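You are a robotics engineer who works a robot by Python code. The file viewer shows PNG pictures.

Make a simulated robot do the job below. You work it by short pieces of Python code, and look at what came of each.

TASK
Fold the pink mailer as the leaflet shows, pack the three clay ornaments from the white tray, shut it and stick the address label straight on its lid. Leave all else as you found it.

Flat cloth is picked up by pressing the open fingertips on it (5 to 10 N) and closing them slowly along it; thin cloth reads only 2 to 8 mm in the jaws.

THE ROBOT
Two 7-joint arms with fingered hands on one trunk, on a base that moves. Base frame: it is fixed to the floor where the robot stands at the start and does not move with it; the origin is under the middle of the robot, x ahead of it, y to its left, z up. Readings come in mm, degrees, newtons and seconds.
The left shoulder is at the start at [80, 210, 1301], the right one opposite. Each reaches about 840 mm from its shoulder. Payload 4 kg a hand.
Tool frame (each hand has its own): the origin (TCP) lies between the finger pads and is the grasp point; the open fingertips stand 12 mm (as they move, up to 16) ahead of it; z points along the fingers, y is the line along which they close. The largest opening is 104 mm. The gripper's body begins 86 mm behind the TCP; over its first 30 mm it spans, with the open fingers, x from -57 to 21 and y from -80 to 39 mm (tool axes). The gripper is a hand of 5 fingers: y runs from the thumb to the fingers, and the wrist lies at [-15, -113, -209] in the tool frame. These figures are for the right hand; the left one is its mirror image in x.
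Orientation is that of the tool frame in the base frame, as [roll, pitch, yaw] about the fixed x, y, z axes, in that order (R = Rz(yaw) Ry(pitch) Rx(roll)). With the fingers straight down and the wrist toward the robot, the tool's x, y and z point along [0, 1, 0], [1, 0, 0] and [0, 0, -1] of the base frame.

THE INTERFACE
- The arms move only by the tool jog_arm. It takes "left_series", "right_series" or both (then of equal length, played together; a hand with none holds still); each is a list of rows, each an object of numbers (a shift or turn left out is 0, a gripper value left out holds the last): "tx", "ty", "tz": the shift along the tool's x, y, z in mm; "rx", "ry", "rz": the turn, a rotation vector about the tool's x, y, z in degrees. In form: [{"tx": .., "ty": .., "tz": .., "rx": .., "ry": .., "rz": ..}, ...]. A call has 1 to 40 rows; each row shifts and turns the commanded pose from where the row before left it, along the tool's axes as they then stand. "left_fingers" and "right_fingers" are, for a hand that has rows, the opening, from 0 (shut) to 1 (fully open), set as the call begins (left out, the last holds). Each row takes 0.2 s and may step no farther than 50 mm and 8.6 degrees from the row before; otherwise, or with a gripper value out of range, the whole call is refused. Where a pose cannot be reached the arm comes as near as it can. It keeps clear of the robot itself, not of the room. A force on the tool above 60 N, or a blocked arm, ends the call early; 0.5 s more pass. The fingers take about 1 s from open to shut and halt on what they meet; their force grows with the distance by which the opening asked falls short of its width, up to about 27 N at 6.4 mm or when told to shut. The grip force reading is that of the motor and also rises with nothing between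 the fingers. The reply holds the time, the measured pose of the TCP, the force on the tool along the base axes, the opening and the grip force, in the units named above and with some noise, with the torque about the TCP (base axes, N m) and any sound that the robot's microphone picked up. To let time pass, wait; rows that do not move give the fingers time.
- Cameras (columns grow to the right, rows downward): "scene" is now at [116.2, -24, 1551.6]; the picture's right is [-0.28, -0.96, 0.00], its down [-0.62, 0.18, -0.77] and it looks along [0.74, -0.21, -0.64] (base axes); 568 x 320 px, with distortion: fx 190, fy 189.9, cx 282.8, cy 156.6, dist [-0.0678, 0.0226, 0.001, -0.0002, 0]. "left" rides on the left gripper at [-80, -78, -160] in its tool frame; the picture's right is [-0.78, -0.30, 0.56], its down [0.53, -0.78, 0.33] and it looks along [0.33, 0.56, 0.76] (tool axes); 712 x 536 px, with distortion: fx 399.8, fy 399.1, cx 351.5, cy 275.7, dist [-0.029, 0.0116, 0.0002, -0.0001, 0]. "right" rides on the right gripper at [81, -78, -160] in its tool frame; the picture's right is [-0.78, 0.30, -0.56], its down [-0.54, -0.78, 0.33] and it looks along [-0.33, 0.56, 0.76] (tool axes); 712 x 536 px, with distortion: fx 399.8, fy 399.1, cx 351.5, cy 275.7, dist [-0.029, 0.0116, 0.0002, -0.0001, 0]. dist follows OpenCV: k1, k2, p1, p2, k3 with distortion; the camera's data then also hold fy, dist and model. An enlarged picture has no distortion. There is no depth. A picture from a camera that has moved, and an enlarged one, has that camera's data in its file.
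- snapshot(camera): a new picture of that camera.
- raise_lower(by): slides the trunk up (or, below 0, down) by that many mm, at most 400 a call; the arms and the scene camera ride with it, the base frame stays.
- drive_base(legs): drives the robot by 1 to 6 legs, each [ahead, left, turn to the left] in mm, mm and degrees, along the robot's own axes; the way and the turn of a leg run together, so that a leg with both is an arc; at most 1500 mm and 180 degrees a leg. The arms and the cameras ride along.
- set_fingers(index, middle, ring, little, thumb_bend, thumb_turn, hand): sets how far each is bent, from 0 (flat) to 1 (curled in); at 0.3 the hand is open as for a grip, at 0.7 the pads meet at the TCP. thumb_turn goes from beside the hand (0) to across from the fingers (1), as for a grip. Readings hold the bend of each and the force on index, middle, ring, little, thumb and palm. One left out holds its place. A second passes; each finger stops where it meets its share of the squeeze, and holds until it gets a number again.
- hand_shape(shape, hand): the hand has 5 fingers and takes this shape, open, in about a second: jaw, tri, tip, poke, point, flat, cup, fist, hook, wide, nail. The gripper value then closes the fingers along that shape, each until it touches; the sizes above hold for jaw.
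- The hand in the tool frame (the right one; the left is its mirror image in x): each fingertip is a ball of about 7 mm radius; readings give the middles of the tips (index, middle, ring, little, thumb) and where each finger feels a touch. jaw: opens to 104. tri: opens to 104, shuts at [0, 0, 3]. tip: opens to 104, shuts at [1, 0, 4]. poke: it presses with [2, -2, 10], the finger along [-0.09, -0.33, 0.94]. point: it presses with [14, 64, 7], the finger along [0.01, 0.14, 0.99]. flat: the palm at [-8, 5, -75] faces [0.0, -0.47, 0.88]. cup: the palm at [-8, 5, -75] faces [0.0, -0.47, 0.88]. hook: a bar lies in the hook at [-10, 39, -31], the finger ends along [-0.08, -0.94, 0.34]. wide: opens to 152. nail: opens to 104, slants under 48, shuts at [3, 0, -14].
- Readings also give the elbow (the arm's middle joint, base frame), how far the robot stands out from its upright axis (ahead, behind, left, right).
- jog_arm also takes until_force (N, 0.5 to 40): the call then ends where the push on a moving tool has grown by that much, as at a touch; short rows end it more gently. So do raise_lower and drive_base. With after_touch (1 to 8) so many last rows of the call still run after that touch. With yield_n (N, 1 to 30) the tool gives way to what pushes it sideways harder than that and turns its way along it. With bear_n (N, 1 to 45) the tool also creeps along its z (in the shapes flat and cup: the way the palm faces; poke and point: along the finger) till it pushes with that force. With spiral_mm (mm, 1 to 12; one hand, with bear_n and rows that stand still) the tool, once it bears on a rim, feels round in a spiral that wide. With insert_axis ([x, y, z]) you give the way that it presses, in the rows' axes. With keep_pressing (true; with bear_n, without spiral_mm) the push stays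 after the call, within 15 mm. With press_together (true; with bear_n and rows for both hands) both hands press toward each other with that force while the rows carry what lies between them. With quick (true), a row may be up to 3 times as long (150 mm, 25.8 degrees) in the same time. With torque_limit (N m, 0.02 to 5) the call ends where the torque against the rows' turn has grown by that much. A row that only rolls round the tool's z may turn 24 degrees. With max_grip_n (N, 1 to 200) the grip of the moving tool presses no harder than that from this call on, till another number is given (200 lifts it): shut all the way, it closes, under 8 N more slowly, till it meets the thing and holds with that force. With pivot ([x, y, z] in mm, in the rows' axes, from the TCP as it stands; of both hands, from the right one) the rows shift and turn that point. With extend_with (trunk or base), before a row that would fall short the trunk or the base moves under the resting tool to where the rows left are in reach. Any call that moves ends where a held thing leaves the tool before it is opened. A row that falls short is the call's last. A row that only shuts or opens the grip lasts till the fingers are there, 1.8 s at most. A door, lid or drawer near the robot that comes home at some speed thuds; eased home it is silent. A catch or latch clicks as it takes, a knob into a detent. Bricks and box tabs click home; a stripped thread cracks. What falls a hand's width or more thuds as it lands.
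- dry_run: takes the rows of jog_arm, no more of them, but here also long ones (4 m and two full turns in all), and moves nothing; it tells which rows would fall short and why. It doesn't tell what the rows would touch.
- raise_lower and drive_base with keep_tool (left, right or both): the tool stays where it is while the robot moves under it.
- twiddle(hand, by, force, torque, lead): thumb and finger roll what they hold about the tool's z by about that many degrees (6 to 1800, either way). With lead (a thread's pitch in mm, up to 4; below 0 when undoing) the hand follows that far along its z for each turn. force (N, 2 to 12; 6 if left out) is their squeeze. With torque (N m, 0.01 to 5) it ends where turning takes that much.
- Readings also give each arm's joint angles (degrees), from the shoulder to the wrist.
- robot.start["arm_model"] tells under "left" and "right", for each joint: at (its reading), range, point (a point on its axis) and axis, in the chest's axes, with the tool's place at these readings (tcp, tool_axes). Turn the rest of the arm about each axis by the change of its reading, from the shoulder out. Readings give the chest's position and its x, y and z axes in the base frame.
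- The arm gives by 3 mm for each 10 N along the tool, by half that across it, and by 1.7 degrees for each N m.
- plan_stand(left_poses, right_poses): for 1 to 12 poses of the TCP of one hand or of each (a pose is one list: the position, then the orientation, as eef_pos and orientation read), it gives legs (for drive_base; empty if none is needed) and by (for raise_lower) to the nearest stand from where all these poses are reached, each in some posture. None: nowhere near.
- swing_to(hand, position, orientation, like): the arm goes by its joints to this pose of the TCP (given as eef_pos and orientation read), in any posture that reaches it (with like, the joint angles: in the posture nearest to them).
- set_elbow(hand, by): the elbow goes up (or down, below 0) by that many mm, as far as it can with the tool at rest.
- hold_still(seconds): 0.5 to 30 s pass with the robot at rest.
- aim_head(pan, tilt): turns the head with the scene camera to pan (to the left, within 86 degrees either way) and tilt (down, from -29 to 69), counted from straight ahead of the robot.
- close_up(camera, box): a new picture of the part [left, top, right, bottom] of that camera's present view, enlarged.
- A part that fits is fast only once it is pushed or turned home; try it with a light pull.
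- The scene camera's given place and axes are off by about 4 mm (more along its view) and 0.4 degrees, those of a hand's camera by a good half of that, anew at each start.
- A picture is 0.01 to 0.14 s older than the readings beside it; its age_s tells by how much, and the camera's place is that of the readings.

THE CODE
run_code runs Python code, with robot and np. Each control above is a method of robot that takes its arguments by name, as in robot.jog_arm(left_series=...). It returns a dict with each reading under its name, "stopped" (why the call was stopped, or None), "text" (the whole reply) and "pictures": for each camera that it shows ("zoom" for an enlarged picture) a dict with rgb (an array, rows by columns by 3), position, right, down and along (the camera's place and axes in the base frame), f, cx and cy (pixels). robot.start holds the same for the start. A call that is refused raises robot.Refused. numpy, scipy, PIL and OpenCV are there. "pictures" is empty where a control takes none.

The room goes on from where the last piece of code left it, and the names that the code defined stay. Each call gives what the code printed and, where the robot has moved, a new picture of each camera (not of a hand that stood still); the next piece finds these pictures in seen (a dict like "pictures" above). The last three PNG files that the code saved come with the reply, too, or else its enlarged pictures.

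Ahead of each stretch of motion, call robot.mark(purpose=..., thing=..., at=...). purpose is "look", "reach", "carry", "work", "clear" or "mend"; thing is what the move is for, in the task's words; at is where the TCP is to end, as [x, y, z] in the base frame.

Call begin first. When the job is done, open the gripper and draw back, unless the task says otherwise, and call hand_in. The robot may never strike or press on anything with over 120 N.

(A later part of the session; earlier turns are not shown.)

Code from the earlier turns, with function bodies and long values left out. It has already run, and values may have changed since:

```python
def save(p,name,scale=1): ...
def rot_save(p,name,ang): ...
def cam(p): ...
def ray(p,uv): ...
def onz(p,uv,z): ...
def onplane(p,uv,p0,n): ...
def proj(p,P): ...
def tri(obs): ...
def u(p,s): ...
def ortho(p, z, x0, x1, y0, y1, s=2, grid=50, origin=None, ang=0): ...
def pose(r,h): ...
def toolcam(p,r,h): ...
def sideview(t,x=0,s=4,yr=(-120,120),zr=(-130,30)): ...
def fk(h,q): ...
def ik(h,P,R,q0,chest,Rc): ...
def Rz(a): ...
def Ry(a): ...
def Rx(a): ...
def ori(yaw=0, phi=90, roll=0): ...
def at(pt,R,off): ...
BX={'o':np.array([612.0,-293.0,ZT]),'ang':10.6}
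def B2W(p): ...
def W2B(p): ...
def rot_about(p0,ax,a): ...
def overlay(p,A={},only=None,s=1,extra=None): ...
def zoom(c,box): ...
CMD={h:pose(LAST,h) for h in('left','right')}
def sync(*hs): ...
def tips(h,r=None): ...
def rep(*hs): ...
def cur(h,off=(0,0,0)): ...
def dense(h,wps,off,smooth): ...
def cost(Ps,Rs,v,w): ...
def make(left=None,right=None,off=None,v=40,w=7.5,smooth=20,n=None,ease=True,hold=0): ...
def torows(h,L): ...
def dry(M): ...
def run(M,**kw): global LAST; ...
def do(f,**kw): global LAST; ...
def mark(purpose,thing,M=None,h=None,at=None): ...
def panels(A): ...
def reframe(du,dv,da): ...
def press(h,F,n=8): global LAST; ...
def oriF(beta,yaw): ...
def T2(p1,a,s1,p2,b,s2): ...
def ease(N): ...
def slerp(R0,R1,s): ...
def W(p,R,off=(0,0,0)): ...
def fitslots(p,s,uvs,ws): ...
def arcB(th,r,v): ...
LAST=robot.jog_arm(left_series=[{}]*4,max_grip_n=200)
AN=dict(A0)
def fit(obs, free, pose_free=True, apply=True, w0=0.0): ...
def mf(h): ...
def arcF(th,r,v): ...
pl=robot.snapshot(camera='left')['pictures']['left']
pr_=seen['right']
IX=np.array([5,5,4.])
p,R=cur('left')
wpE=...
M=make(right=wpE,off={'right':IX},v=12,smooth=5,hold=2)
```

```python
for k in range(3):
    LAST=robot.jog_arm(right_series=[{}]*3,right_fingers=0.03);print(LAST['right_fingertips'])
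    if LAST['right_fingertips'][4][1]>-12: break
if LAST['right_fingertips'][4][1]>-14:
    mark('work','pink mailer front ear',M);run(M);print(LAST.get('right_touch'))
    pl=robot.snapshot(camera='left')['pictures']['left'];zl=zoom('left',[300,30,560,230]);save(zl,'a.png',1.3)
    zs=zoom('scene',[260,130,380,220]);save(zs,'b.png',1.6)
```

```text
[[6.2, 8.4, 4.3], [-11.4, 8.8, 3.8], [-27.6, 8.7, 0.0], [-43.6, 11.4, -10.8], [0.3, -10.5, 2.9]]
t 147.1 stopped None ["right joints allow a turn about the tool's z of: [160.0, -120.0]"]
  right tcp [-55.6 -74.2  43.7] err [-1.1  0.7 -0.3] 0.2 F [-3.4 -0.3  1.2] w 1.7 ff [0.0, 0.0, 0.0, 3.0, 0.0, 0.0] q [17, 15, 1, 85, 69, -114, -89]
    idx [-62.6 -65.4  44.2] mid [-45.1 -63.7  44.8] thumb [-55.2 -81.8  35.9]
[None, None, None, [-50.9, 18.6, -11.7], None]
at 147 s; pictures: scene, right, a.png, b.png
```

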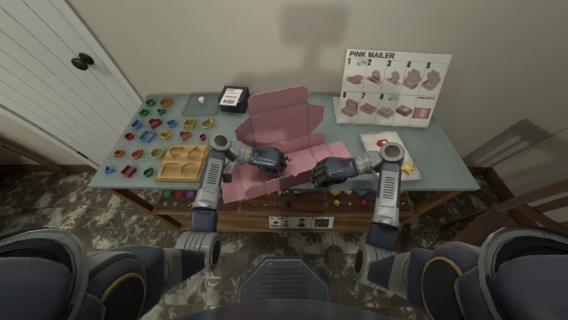

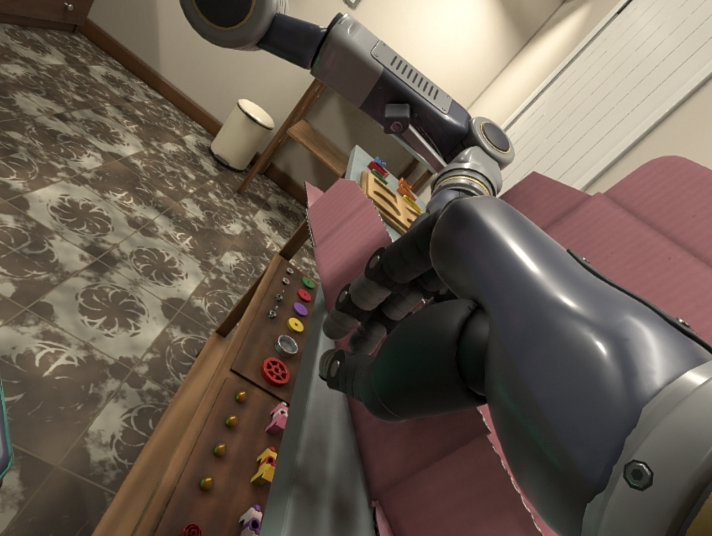

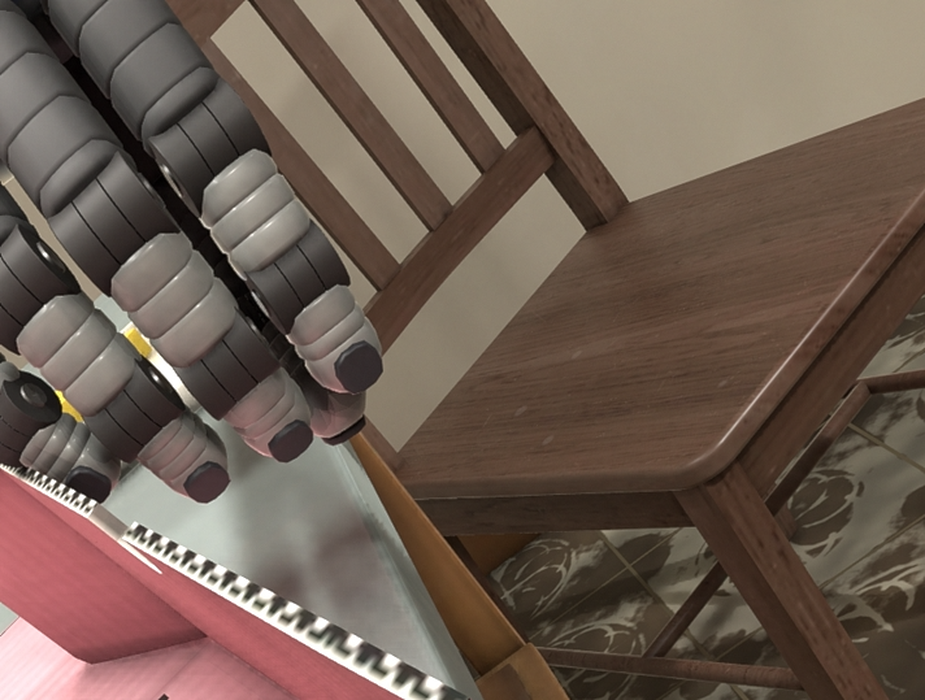

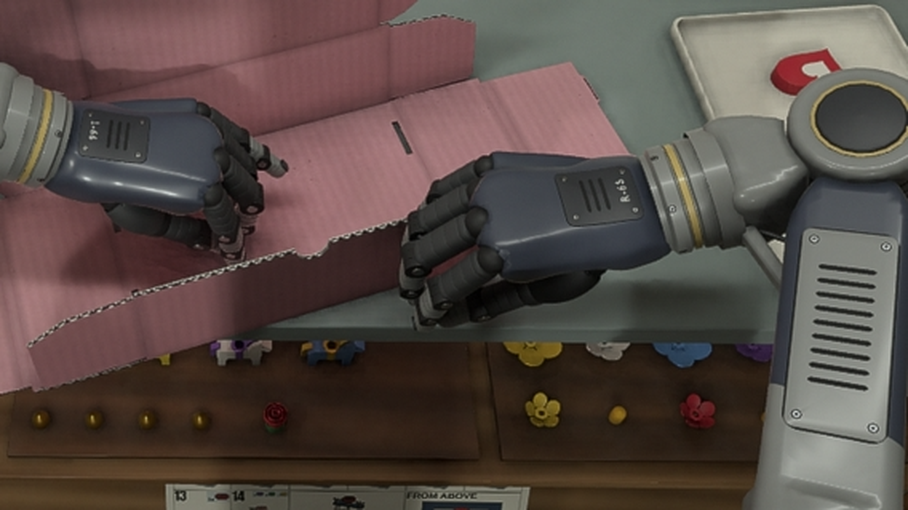

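```python
zs=zoom('scene',[205,80,385,215]);save(zs,'b.png',2);save(pl,'a.png',1.5);rep()
FR0=dict(o=BX['o'].copy(),ang=BX['ang'])
```

```text
t 147.1 stopped None ["right joints allow a turn about the tool's z of: [160.0, -120.0]"]
  left tcp [ 7.9 56.6  9.9] err [2.5 3.  5.8] 0.7 F [ 3.6  3.9 12.5] w 0.2 ff [0.0, 22.8, 0.0, 0.0, 0.1, 0.0] q [0, 22, -2, 72, 63, -92, -88]
    idx [ 0.9 50.1  6.9] mid [18.8 56.2  9.1] thumb [ 8.2 53.6 10.1]
  right tcp [-55.6 -74.2  43.7] err [-1.1  0.7 -0.3] 0.2 F [-3.4 -0.3  1.2] w 1.7 ff [0.0, 0.0, 0.0, 3.0, 0.0, 0.0] q [17, 15, 1, 85, 69, -114, -89]
    idx [-62.6 -65.4  44.2] mid [-45.1 -63.7  44.8] thumb [-55.2 -81.8  35.9]
at 147 s; pictures: b.png, a.png
```

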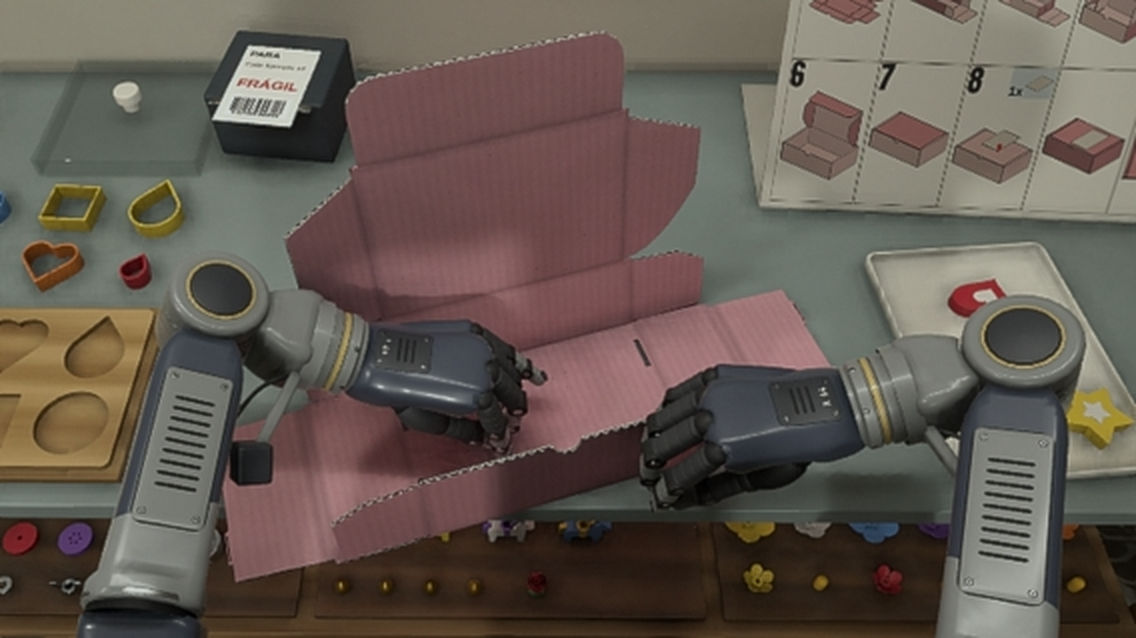

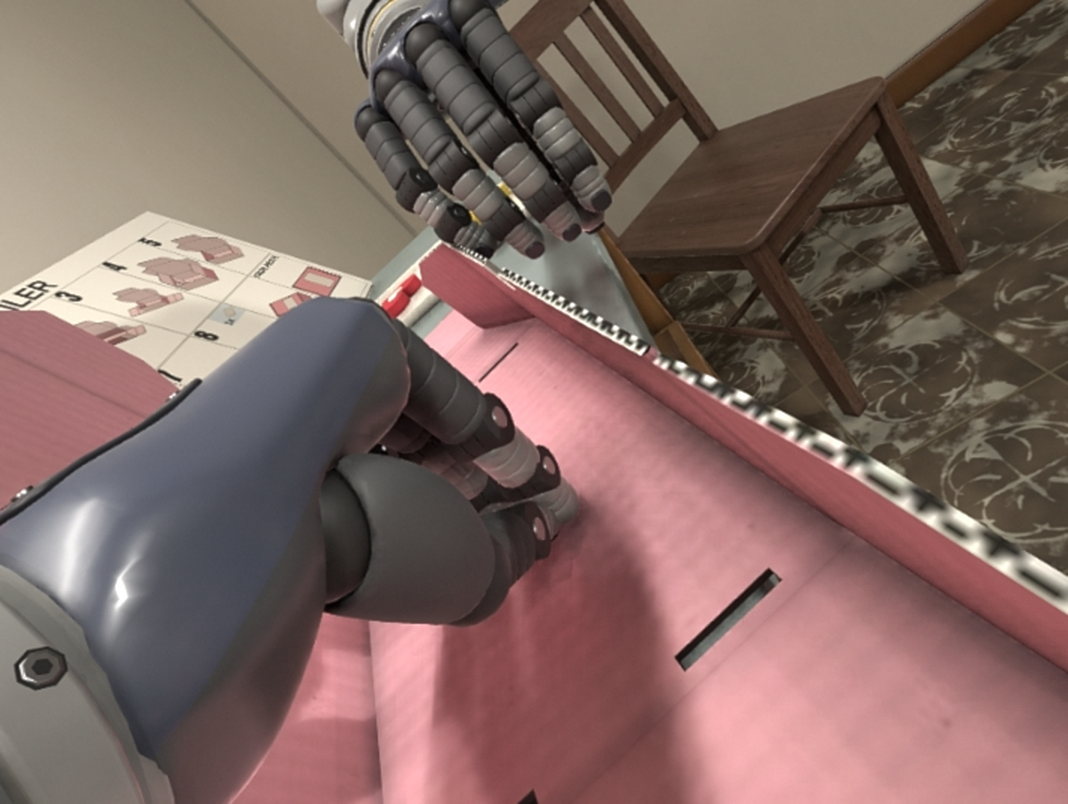

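```python
AN.update(f=110,fr=30)
fit([(pl,1.5,'slotl-1',2,(781,580)),(pl,1.5,'slotl-1',3,(771,568)),(pl,1.5,'slotl-1',1,(684,670)),(pl,1.5,'slotr-1',2,(517,344)),(zs,2,'s2l',1,(236,580)),(zs,2,'s2r',10,(783,292)),(zs,2,'f',2,(420,481)),(zs,2,'lid',3,(628,110)),(zs,2,'lid',2,(352,168)),(pl,1.5,'fr',1,(484,329))],['f','b','fr'])
print(BX['ang'],FR0['ang'],(BX['o']-FR0['o'])@Rz(FR0['ang']));rep();print(tips('right'))
p,R=cur('right');RPW=ori(0,78)
M=make(right=[(p+[-22,-6,6],ori(70,61)),((-128,-62,82),ori(40,68)),((-92,-50,104),ori(10,76)),((-86,-50,98),RPW)],v=30,w=6,smooth=14);dry(M)
```

```text
pose [33.5 21.5 17.7] {'f': 98.4, 'b': 71.0, 'fr': 23.5} res [2.1 2.7 1.8 0.4 1.8 3.2 1.6 0.8 1.1 1.6]
27.182761310247912 9.438538803653122 [33.5 21.5  0. ]
t 147.1 stopped None ["right joints allow a turn about the tool's z of: [160.0, -120.0]"]
  left tcp [-13.8  41.2   9.9] err [3.3 2.1 5.8] 0.7 F [ 4.6  2.6 12.5] w 0.2 ff [0.0, 22.8, 0.0, 0.0, 0.1, 0.0] q [0, 22, -2, 72, 63, -92, -88]
    idx [-22.4  37.1   6.9] mid [-3.5 37.5  9.1] thumb [-14.4  38.2  10.1]
  right tcp [-114.   -64.    43.7] err [-0.8  1.  -0.3] 0.2 F [-3.3  0.7  1.2] w 1.7 ff [0.0, 0.0, 0.0, 3.0, 0.0, 0.0] q [17, 15, 1, 85, 69, -114, -89]
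    idx [-118.   -53.5   44.2] mid [-100.8  -57.2   44.8] thumb [-116.   -71.4   35.9]
[[-118.   -53.5   44.2]
 [-100.8  -57.2   44.8]
 [ -84.1  -62.3   47.9]
 [ -69.9  -68.1   59.7]
 [-116.   -71.4   35.9]]
DRY {'right': 15} every row is in reach
right fingertips at the last pose, as now bent (base frame): [[510.0, -399.0, 918.0], [518.0, -414.0, 918.0], [525.0, -430.0, 922.0], [533.0, -444.0, 934.0], [496.0, -413.0, 915.0]]
at 147 s; pictures: scene
```

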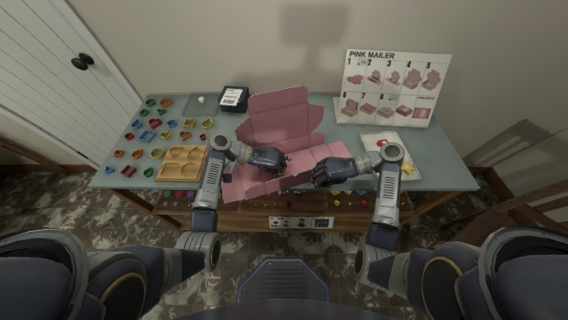

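```python
mark('mend','pink mailer front wall',at=B2W([-80,-50,46]));run(M,right_fingers=0.4);print(LAST['right_fingertips'])
pl=robot.snapshot(camera='left')['pictures']['left'];save(np.hstack([overlay(pl,{**AN,'f':79,'fr':10}),overlay(seen['right'] if 0 else LAST['pictures'].get('right',robot.snapshot(camera='right')['pictures']['right']),{**AN,'f':79,'fr':10})]),'a.png')
```

```text
t 151.2 stopped None ["right joints allow a turn about the tool's z of: [70.0, -240.0]"]
  right tcp [-85.9 -49.3  97.3] err [ 0.1  0.7 -0.7] 0.3 F [-0.5 -0.2 -0.9] w 40.7 ff [0.0, 0.0, 0.0, 0.0, 0.0, 0.1] q [3, -5, -18, 129, 0, -75, -2]
    idx [-57.8 -42.8  98.3] mid [-57.8 -60.1  99.1] thumb [-113.8  -49.6   88.8]
[[6.4, 27.7, 4.8], [-10.9, 27.8, 3.9], [-26.6, 27.6, 0.0], [-42.2, 30.9, -11.8], [-0.3, -29.1, 2.6]]
at 151 s; pictures: scene, right, a.png
```

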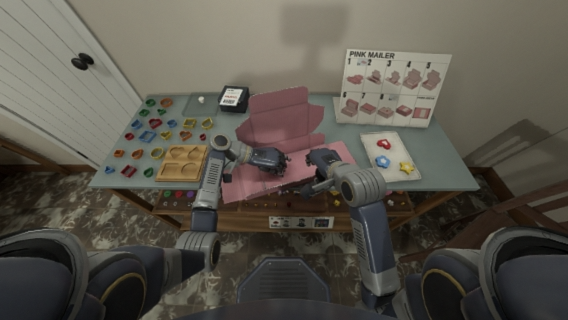

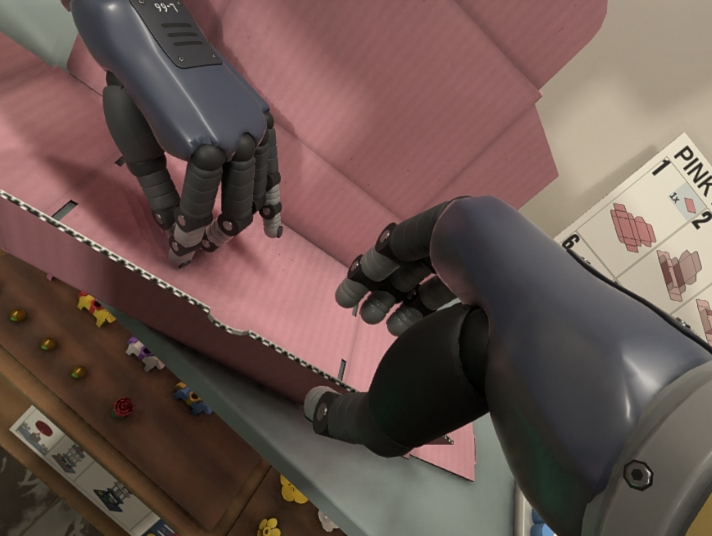

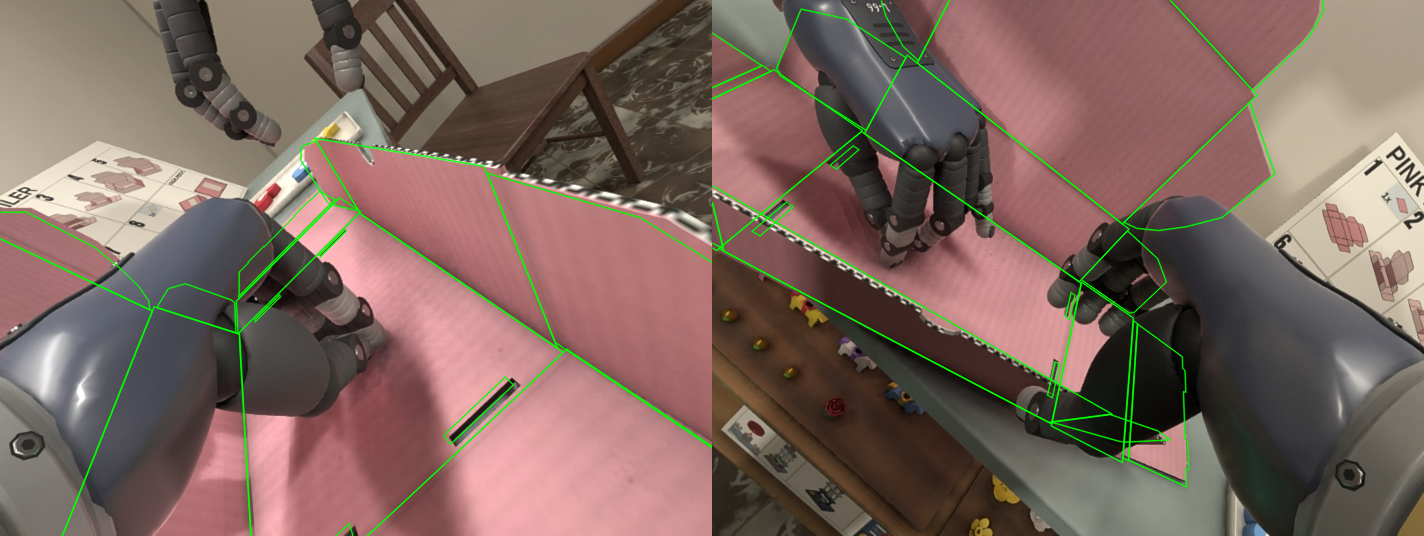

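```python
M=make(right=[((-80.5,-50,48),RPW)],v=16);run(M)
LAST=robot.jog_arm(right_series=[{}]*4,right_fingers=0.0,max_grip_n=15);rep('right')
p,R=cur('left')
M=make(left=[(p+[0,0,17],R)],n=2);run(M,left_fingers=0.0)
pr,Rr=cur('right');CMDW={h:CMD[h] for h in CMD}
# switch to the target frame
BX['o']=FR0['o'].copy();BX['ang']=FR0['ang'];reframe(0,28,0)
print('R now',cur('right')[0],'L now',cur('left')[0])
LH=ori(-90,68)
M=make(right=[(pr+[0,0,0.5],Rr)],left=[((6,45,20),LH)],v=9,w=3);dry(M);mark('mend','pink mailer',M,'right');run(M)
pl=robot.snapshot(camera='left')['pictures']['left'];pr_=robot.snapshot(camera='right')['pictures']['right'];AN.update(f=79,fr=10);save(np.hstack([overlay(pl,AN),overlay(pr_,AN)]),'a.png')
```

```text
t 152.7 stopped None ["right joints allow a turn about the tool's z of: [80.0, -250.0]"]
  right tcp [-80.  -49.6  48.2] err [0.5 0.4 0.2] 0.3 F [-0.7 -0.4  0. ] w 40.7 ff [0.1, 0.0, 0.0, 0.0, 0.0, 0.0] q [3, -11, -17, 122, 1, -63, -4]
    idx [-52.  -43.1  49.2] mid [-52.  -60.4  50. ] thumb [-108.   -49.9   39.7]
t 155.1 stopped None ["right joints allow a turn about the tool's z of: [80.0, -250.0]"]
  right tcp [-80.3 -49.   47.1] err [ 0.2  1.  -0.9] 0.5 F [-1.  -0.2  1. ] w 0.0 ff [6.1, 2.6, 3.4, 1.9, 14.6, 0.0] q [3, -11, -17, 122, 1, -63, -5]
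    idx [-76.  -42.8  44.1] mid [-74.5 -60.3  45.3] thumb [-88.2 -49.2  42.6]
t 156.5 stopped None ["left joints allow a turn about the tool's z of: [120.0, -180.0]"]
  left tcp [-17.   40.4  18.9] err [ 0.1  1.3 -2.2] 0.2 F [ 0.3 -0.5 -1.2] w 0.2 ff [0.0, 0.0, 0.0, 0.0, 0.0, 0.1] q [0, 23, -2, 74, 63, -94, -85]
    idx [-25.7  36.4  16. ] mid [-7.  34.9 16.4] thumb [-17.6  37.4  19.1]
R now [-27.9 -78.6  48. ] L now [ 5.3 25.5 21.1]
DRY {'left': 8, 'right': 8} every row is in reach
left fingertips at the last pose, as now bent (base frame): [[516.0, -283.0, 838.0], [534.0, -277.0, 839.0], [549.0, -275.0, 842.0], [570.0, -303.0, 868.0], [524.0, -278.0, 842.0]]
right fingertips at the last pose, as now bent (base frame): [[457.0, -380.0, 868.0], [460.0, -397.0, 869.0], [460.0, -413.0, 872.0], [459.0, -429.0, 883.0], [445.0, -387.0, 866.0]]
t 158.5 stopped None ["left joints allow a turn about the tool's z of: [120.0, -170.0]", "right joints allow a turn about the tool's z of: [50.0, -120.0]"]
  left tcp [ 6.4 46.5 18.5] err [ 0.4  1.5 -1.5] 0.5 F [ 0.4 -0.7 -0.2] w 0.2 ff [0.0, 0.0, 0.0, 0.0, 0.0, 0.0] q [2, 22, -2, 76, 60, -95, -83]
    idx [-0.6 40.  15.4] mid [17.6 44.8 15.8] thumb [ 6.8 43.4 18.5]
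  right tcp [-79.7 -50.   47.3] err [ 0.8 -0.  -1.2] 0.3 F [-0.   0.6  0.4] w 0.0 ff [8.4, 2.5, 2.0, 0.2, 13.2, 0.0] q [-2, -17, -36, 124, -38, -69, 35]
    idx [-73.2 -45.1  44.8] mid [-73.4 -61.1  43.7] thumb [-86.1 -48.7  43.2]
at 159 s; pictures: scene, right, left, a.png
```

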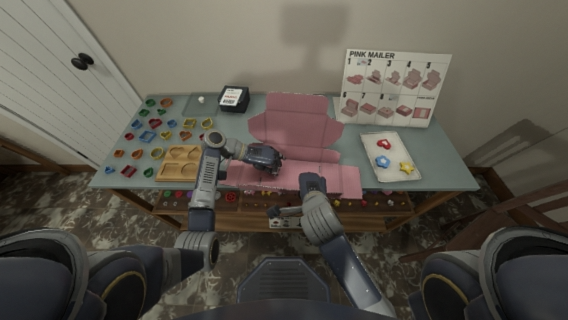

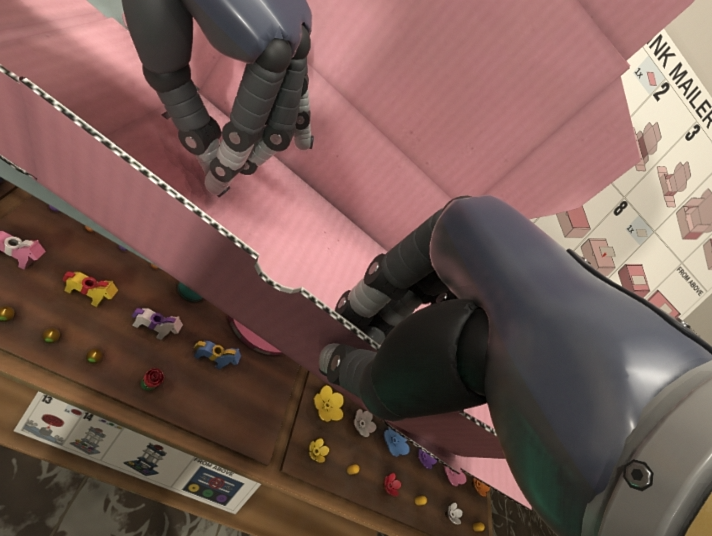

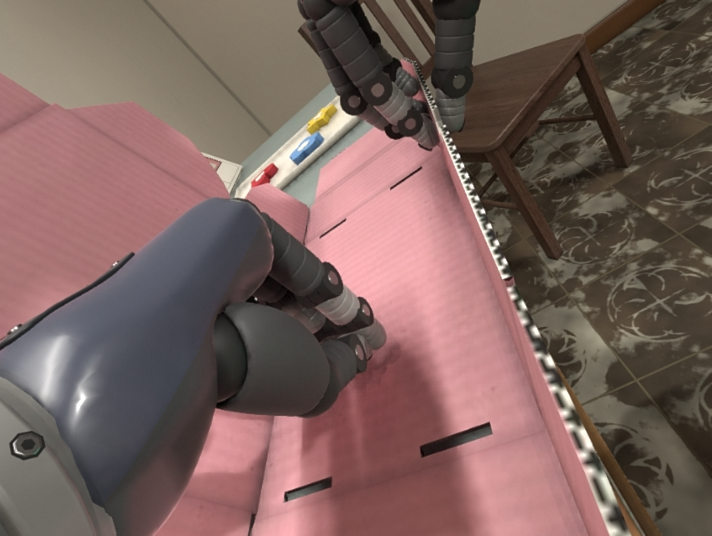

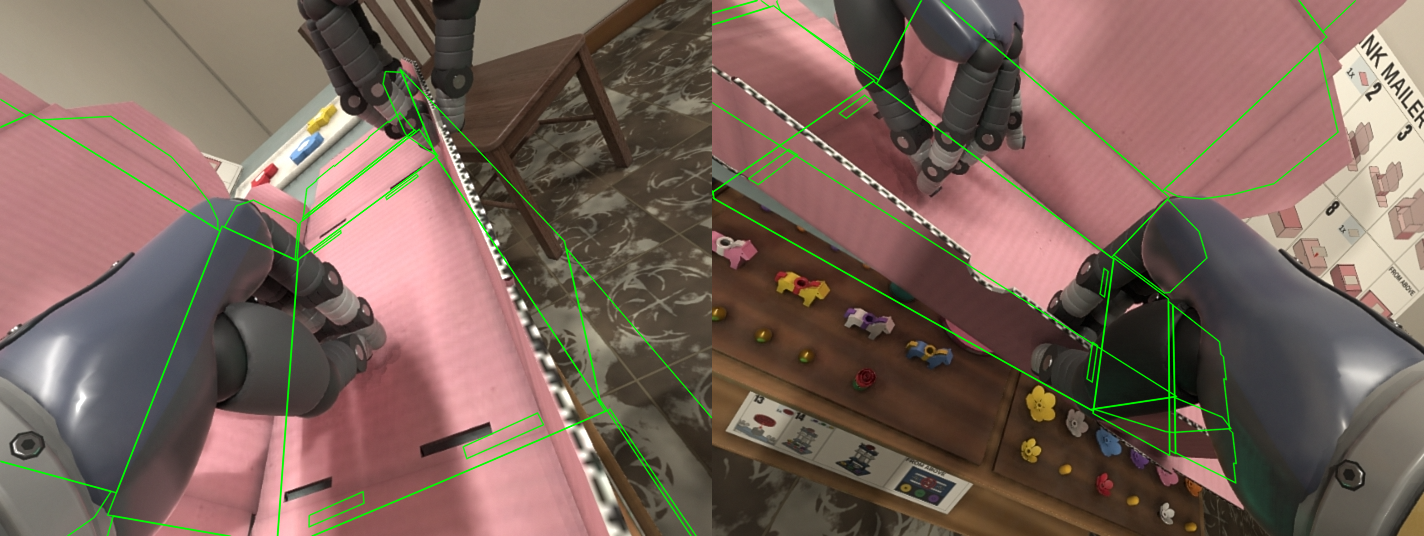

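```python
FR1=dict(o=BX['o'].copy(),ang=BX['ang'])
x=fit([(pl,1,'slotl-1',2,(493,433)),(pl,1,'slotl-1',3,(490,423)),(pl,1,'slotl-1',1,(423,456)),(pl,1,'slotl1',2,(285,501)),(pl,1,'slotr-1',2,(421,167)),(pl,1,'slotr1',2,(320,238)),(pl,1,'f',2,(508,283)),(pl,1,'lid',3,(52,107))],['f','b'],apply=False)
pr,Rr=cur('right');Q=Rz(-x[2]);pn=Q@(pr-[x[0],x[1],0]);print(pr,pn)
p,R=cur('left')
M=make(right=[(pn,Q@Rr)],v=5,w=2);run(M)
M=make(left=[((6,45,-1.5),LH)],v=5,hold=1);mark('work','pink mailer base',M);run(M)
pl=robot.snapshot(camera='left')['pictures']['left'];save(overlay(pl,AN,s=1.5),'a.png')
```

```text
pose [ 5.2 -9.  -6.1] {'f': 76.5, 'b': 69.3} res [0.4 0.3 0.4 1.  1.  1.  1.5 0.7]
[-80.5 -50.   48.5] [-80.8 -49.9  48.5]
t 159.9 stopped None ["right joints allow a turn about the tool's z of: [50.0, -110.0]"]
  right tcp [-79.8 -50.6  46.9] err [ 1.  -0.7 -1.6] 0.5 F [-0.3  0.9 -0.6] w 0.0 ff [11.1, 1.8, 0.4, 0.0, 13.2, 0.1] q [-3, -19, -31, 126, -30, -64, 25]
    idx [-72.1 -43.7  43.9] mid [-73.9 -61.3  43.2] thumb [-86.3 -50.   42.8]
t 161.4 stopped None ["left joints allow a turn about the tool's z of: [110.0, -180.0]"]
  left tcp [ 8.1 46.8  9. ] err [ 2.1  1.8 10.5] 0.9 F [-3.7 -1.4 25.2] w 0.2 ff [0.1, 31.3, 0.0, 0.0, 0.0, 0.0] q [2, 22, -2, 74, 61, -94, -86]
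    idx [ 1.2 40.2  6.9] mid [19.7 45.2  8.6] thumb [ 8.8 45.4 11.2]
at 161 s; pictures: scene, right, left, a.png
```

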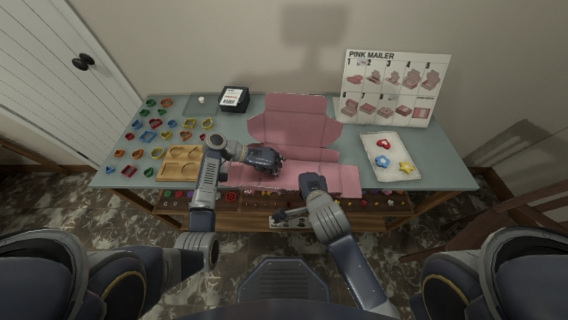

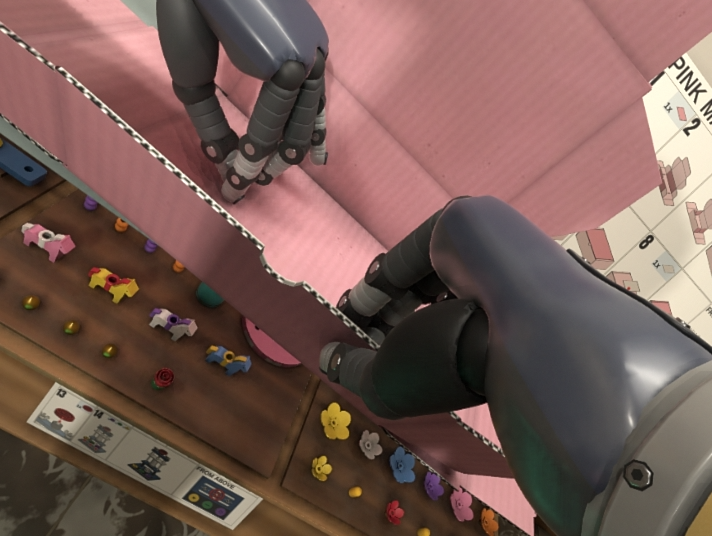

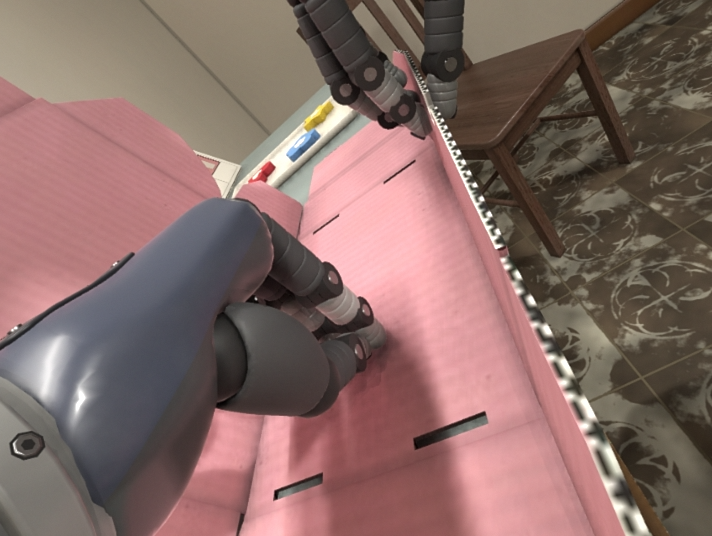

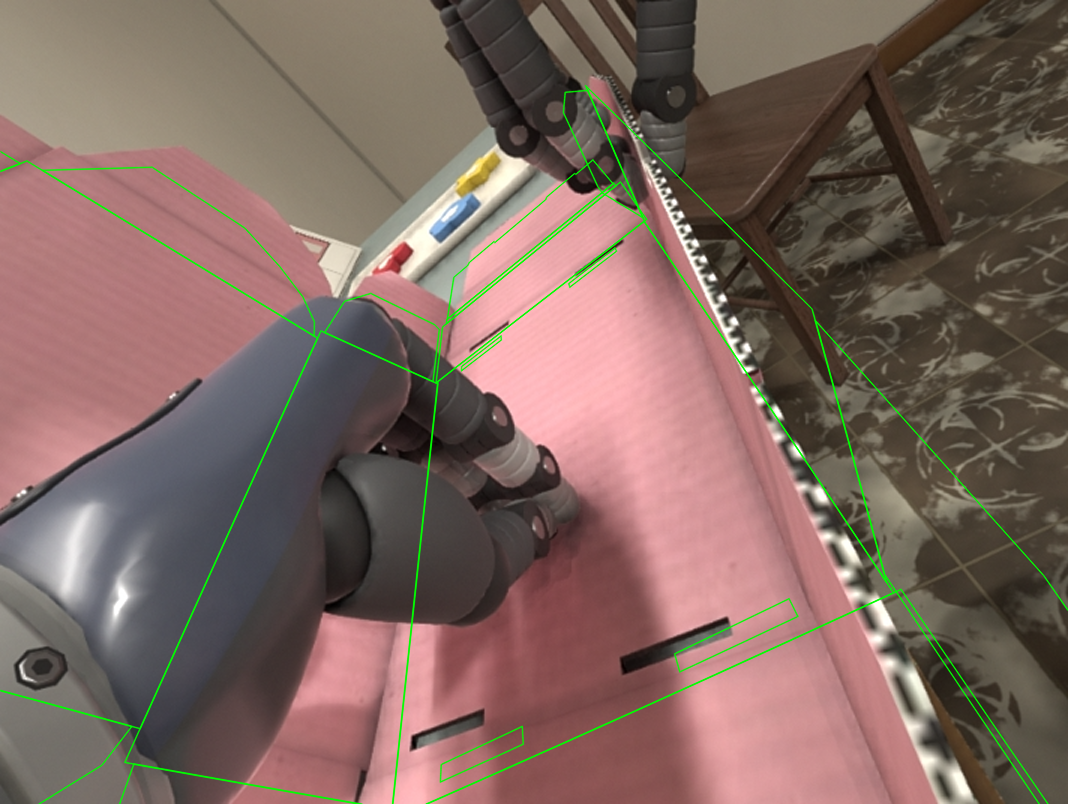

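```python
pr_=seen['right']
fit([(pl,1,'slotl-1',2,(488,422)),(pl,1,'slotl-1',3,(484,412)),(pl,1,'slotl-1',1,(416,449)),(pl,1,'slotl1',2,(275,500)),(pl,1,'slotr-1',2,(415,160)),(pl,1,'slotr1',2,(314,234)),(pl,1,'f',2,(500,254)),(pl,1,'lid',3,(41,99)),(pr_,1,'lid',3,(650,91))],['f','b'])
p,R=cur('right');print(p,cur('left')[0])
mark('clear','pink mailer front wall',at=B2W(p+[-8,0,48]))
M=make(right=[(p+[-1,0,4],R)],n=2);run(M,right_fingers=0.25,max_grip_n=200)
M=make(right=[(p+[-9,-4,42],R),((-118,-85,84),ori(15,76))],v=28,smooth=10,ease=False);run(M)
M=make(right=[((-128,-125,55),ori(32,73)),((-112,-141,17),ori(40,72))],off={'right':IX},v=22,hold=2);dry(M);mark('reach','pink mailer front ear',M);run(M,right_fingers=0.03);print(LAST['right_fingertips'],tips('right'))
```

```text
pose [ 3.8 -7.1 -5.8] {'f': 75.6, 'b': 69.7} res [0.6 0.1 0.8 1.6 1.7 1.9 2.5 1.6 3.2]
[-79.8 -51.1  48.5] [-3.  52.1 -1.5]
t 163.0 stopped None ["right joints allow a turn about the tool's z of: [50.0, -110.0]"]
  right tcp [-80.4 -50.9  50.9] err [ 0.4  0.2 -1.6] 0.3 F [ 0.  -1.2  0.5] w 26.4 ff [0.1, 0.0, 0.0, 0.0, 0.0, 0.0] q [-3, -18, -32, 126, -30, -66, 25]
    idx [-61.8 -40.8  51.7] mid [-58.6 -56.9  50.9] thumb [-99.7 -54.2  43.7]
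t 164.2 stopped None ["right joints allow a turn about the tool's z of: [70.0, -90.0]"]
  right tcp [-117.5  -85.9   83.7] err [ 0.5 -0.9 -0.3] 0.3 F [-0.7 -1.4 -0.4] w 26.4 ff [0.1, 0.0, 0.0, 0.1, 0.1, 0.0] q [-5, -33, -26, 138, -27, -58, 16]
    idx [-99.5 -74.9  85.4] mid [-95.5 -90.8  84.6] thumb [-136.3  -90.2   75.7]
DRY {'right': 8} every row is in reach
right fingertips at the last pose, as now bent (base frame): [[435.0, -468.0, 844.0], [447.0, -481.0, 844.0], [458.0, -494.0, 848.0], [467.0, -505.0, 860.0], [411.0, -500.0, 833.0]]
t 166.0 stopped None ["right joints allow a turn about the tool's z of: [40.0, -110.0]"]
  right tcp [-113.6 -149.6   19.7] err [-0.2 -0.9  0.4] 0.1 F [-1.5 -0.8  0.6] w 1.9 ff [0.0, 0.0, 0.4, 0.1, 0.0, 0.1] q [-46, -51, 32, 126, 46, -28, -27]
    idx [-110.5 -138.5   18.3] mid [ -98.  -151.1   19. ] thumb [-119.8 -154.6   14.4]
[[6.6, 8.6, 4.3], [-11.1, 10.2, 4.1], [-28.0, 9.9, -0.6], [-42.6, 11.0, -11.4], [0.2, -9.3, 2.6]] [[-110.5 -138.5   18.3]
 [ -98.  -151.1   19. ]
 [ -88.5 -165.1   23.4]
 [ -80.9 -177.8   34. ]
 [-119.8 -154.6   14.4]]
at 166 s; pictures: scene, right
```

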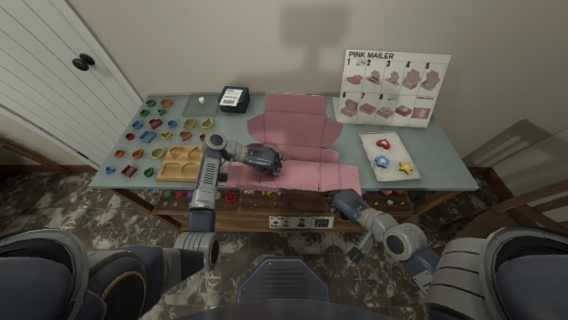

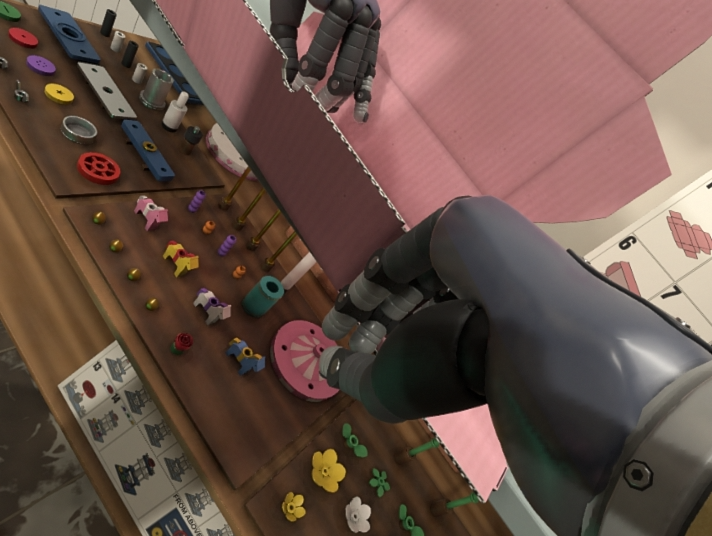

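```python
wpE=[((u_,v_,w_),ori(y_,70)) for u_,v_,w_,y_ in [(-92,-141,17,40),(-74,-142,17,42),(-58,-139,18,48),(-45,-130,21,66)]]
M=make(right=wpE,off={'right':IX},v=5,smooth=4);mark('work','pink mailer front ear',M);run(M,until_force=4.5);rep('left')
pl=robot.snapshot(camera='left')['pictures']['left'];save(overlay(pl,{**AN,'fr':65},s=1.5),'a.png')
```

```text
t 168.3 stopped stopped in row 9 (right hand): the force on the tool changed by as much as was asked; the commanded pose now lies on the row's line, as far along as the tool got ["right joints allow a turn about the tool's z of: [60.0, -90.0]", "stopped in row 9 (right hand): the force on the tool changed by as much as was asked; the commanded pose now lies on the row's line, as far along as the tool got"]
  right tcp [ -78.5 -150.3   17.1] err [0. 0. 0.] 0.0 F [-1.1 -0.7  0.9] w 3.7 ff [0.1, 0.2, 0.5, 0.1, 0.1, 0.0] q [-56, -48, 40, 121, 54, -28, -30]
    idx [ -75.8 -139.1   16. ] mid [ -62.9 -151.3   16.7] thumb [ -84.9 -155.4   10.8]
t 168.3 stopped stopped in row 9 (right hand): the force on the tool changed by as much as was asked; the commanded pose now lies on the row's line, as far along as the tool got ["right joints allow a turn about the tool's z of: [60.0, -90.0]", "stopped in row 9 (right hand): the force on the tool changed by as much as was asked; the commanded pose now lies on the row's line, as far along as the tool got"]
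  left tcp [ 1.  54.1  9.7] err [ 4.1  2.  11.2] 1.1 F [-0.  -0.1  4.1] w 0.2 ff [0.0, 0.0, 0.1, 0.0, 0.1, 0.1] q [2, 22, -2, 74, 61, -94, -86]
    idx [-5.8 48.3  6.7] mid [11.7 53.1  8.3] thumb [ 1.8 52.8 11.9]
at 168 s; pictures: scene, right, left, a.png
```

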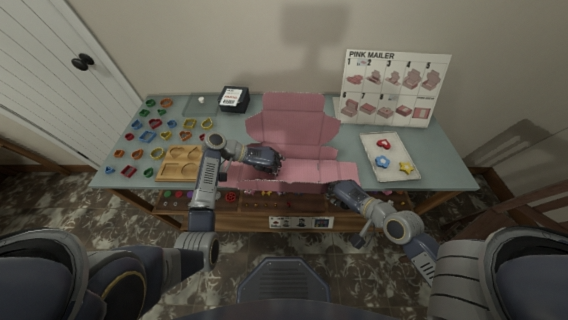

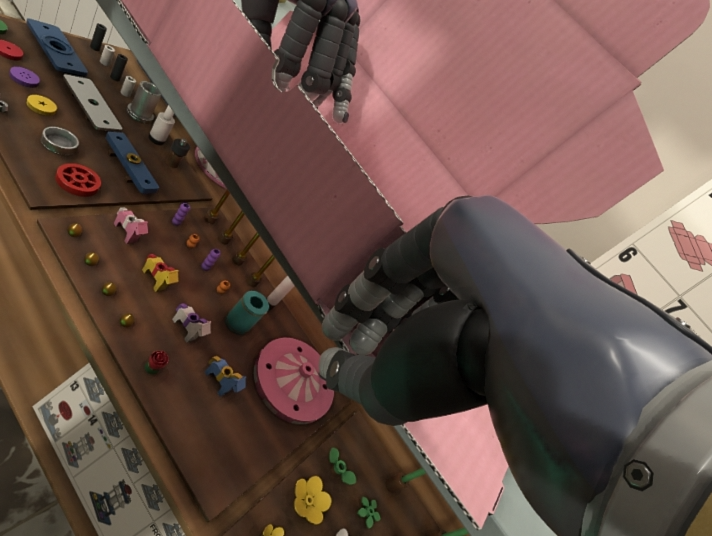

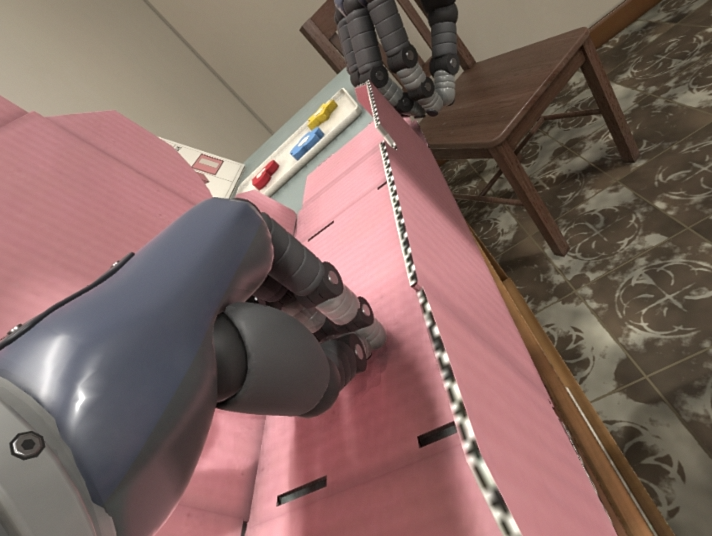

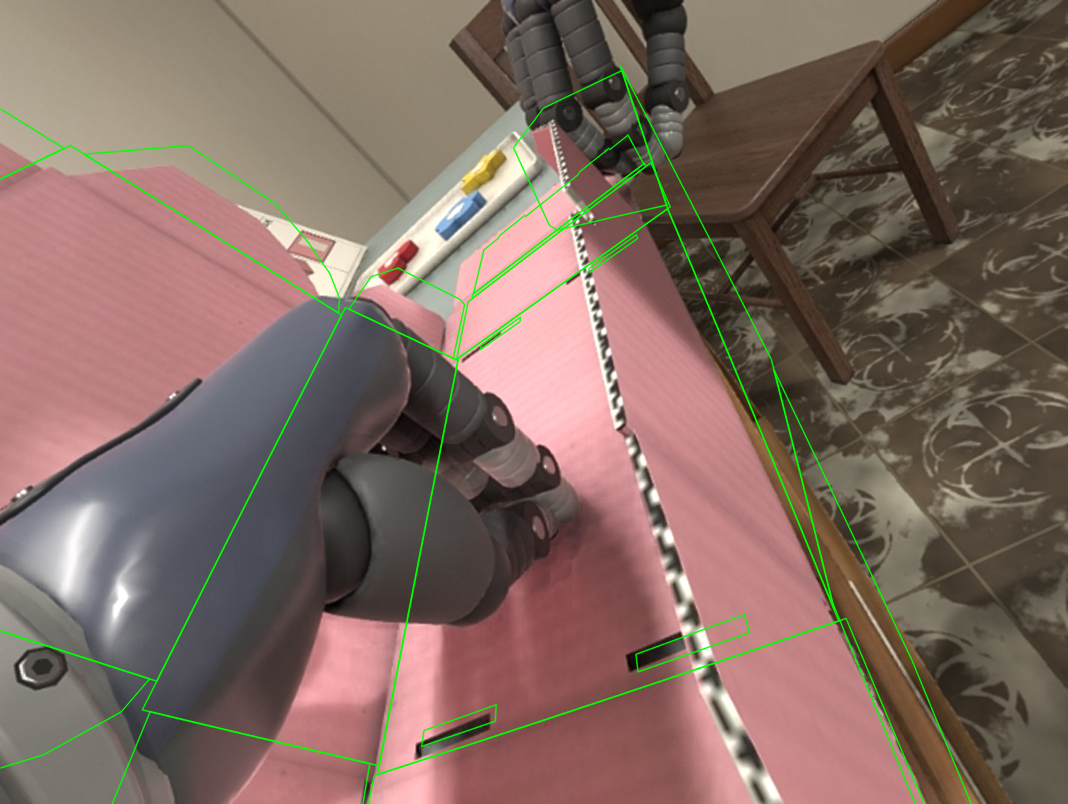

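```python
print(LAST.get('right_touch'))
zl=zoom('left',[335,55,475,160]);save(zl,'a.png',1.5)
zs=zoom('scene',[305,165,365,205]);save(zs,'b.png',2)
zr=zoom('right',[280,230,460,460]);save(zr,'c.png',1.3)
```

```text
[None, None, [-32.8, 41.5, -30.1], None, None]
at 168 s; pictures: a.png, b.png, c.png
```

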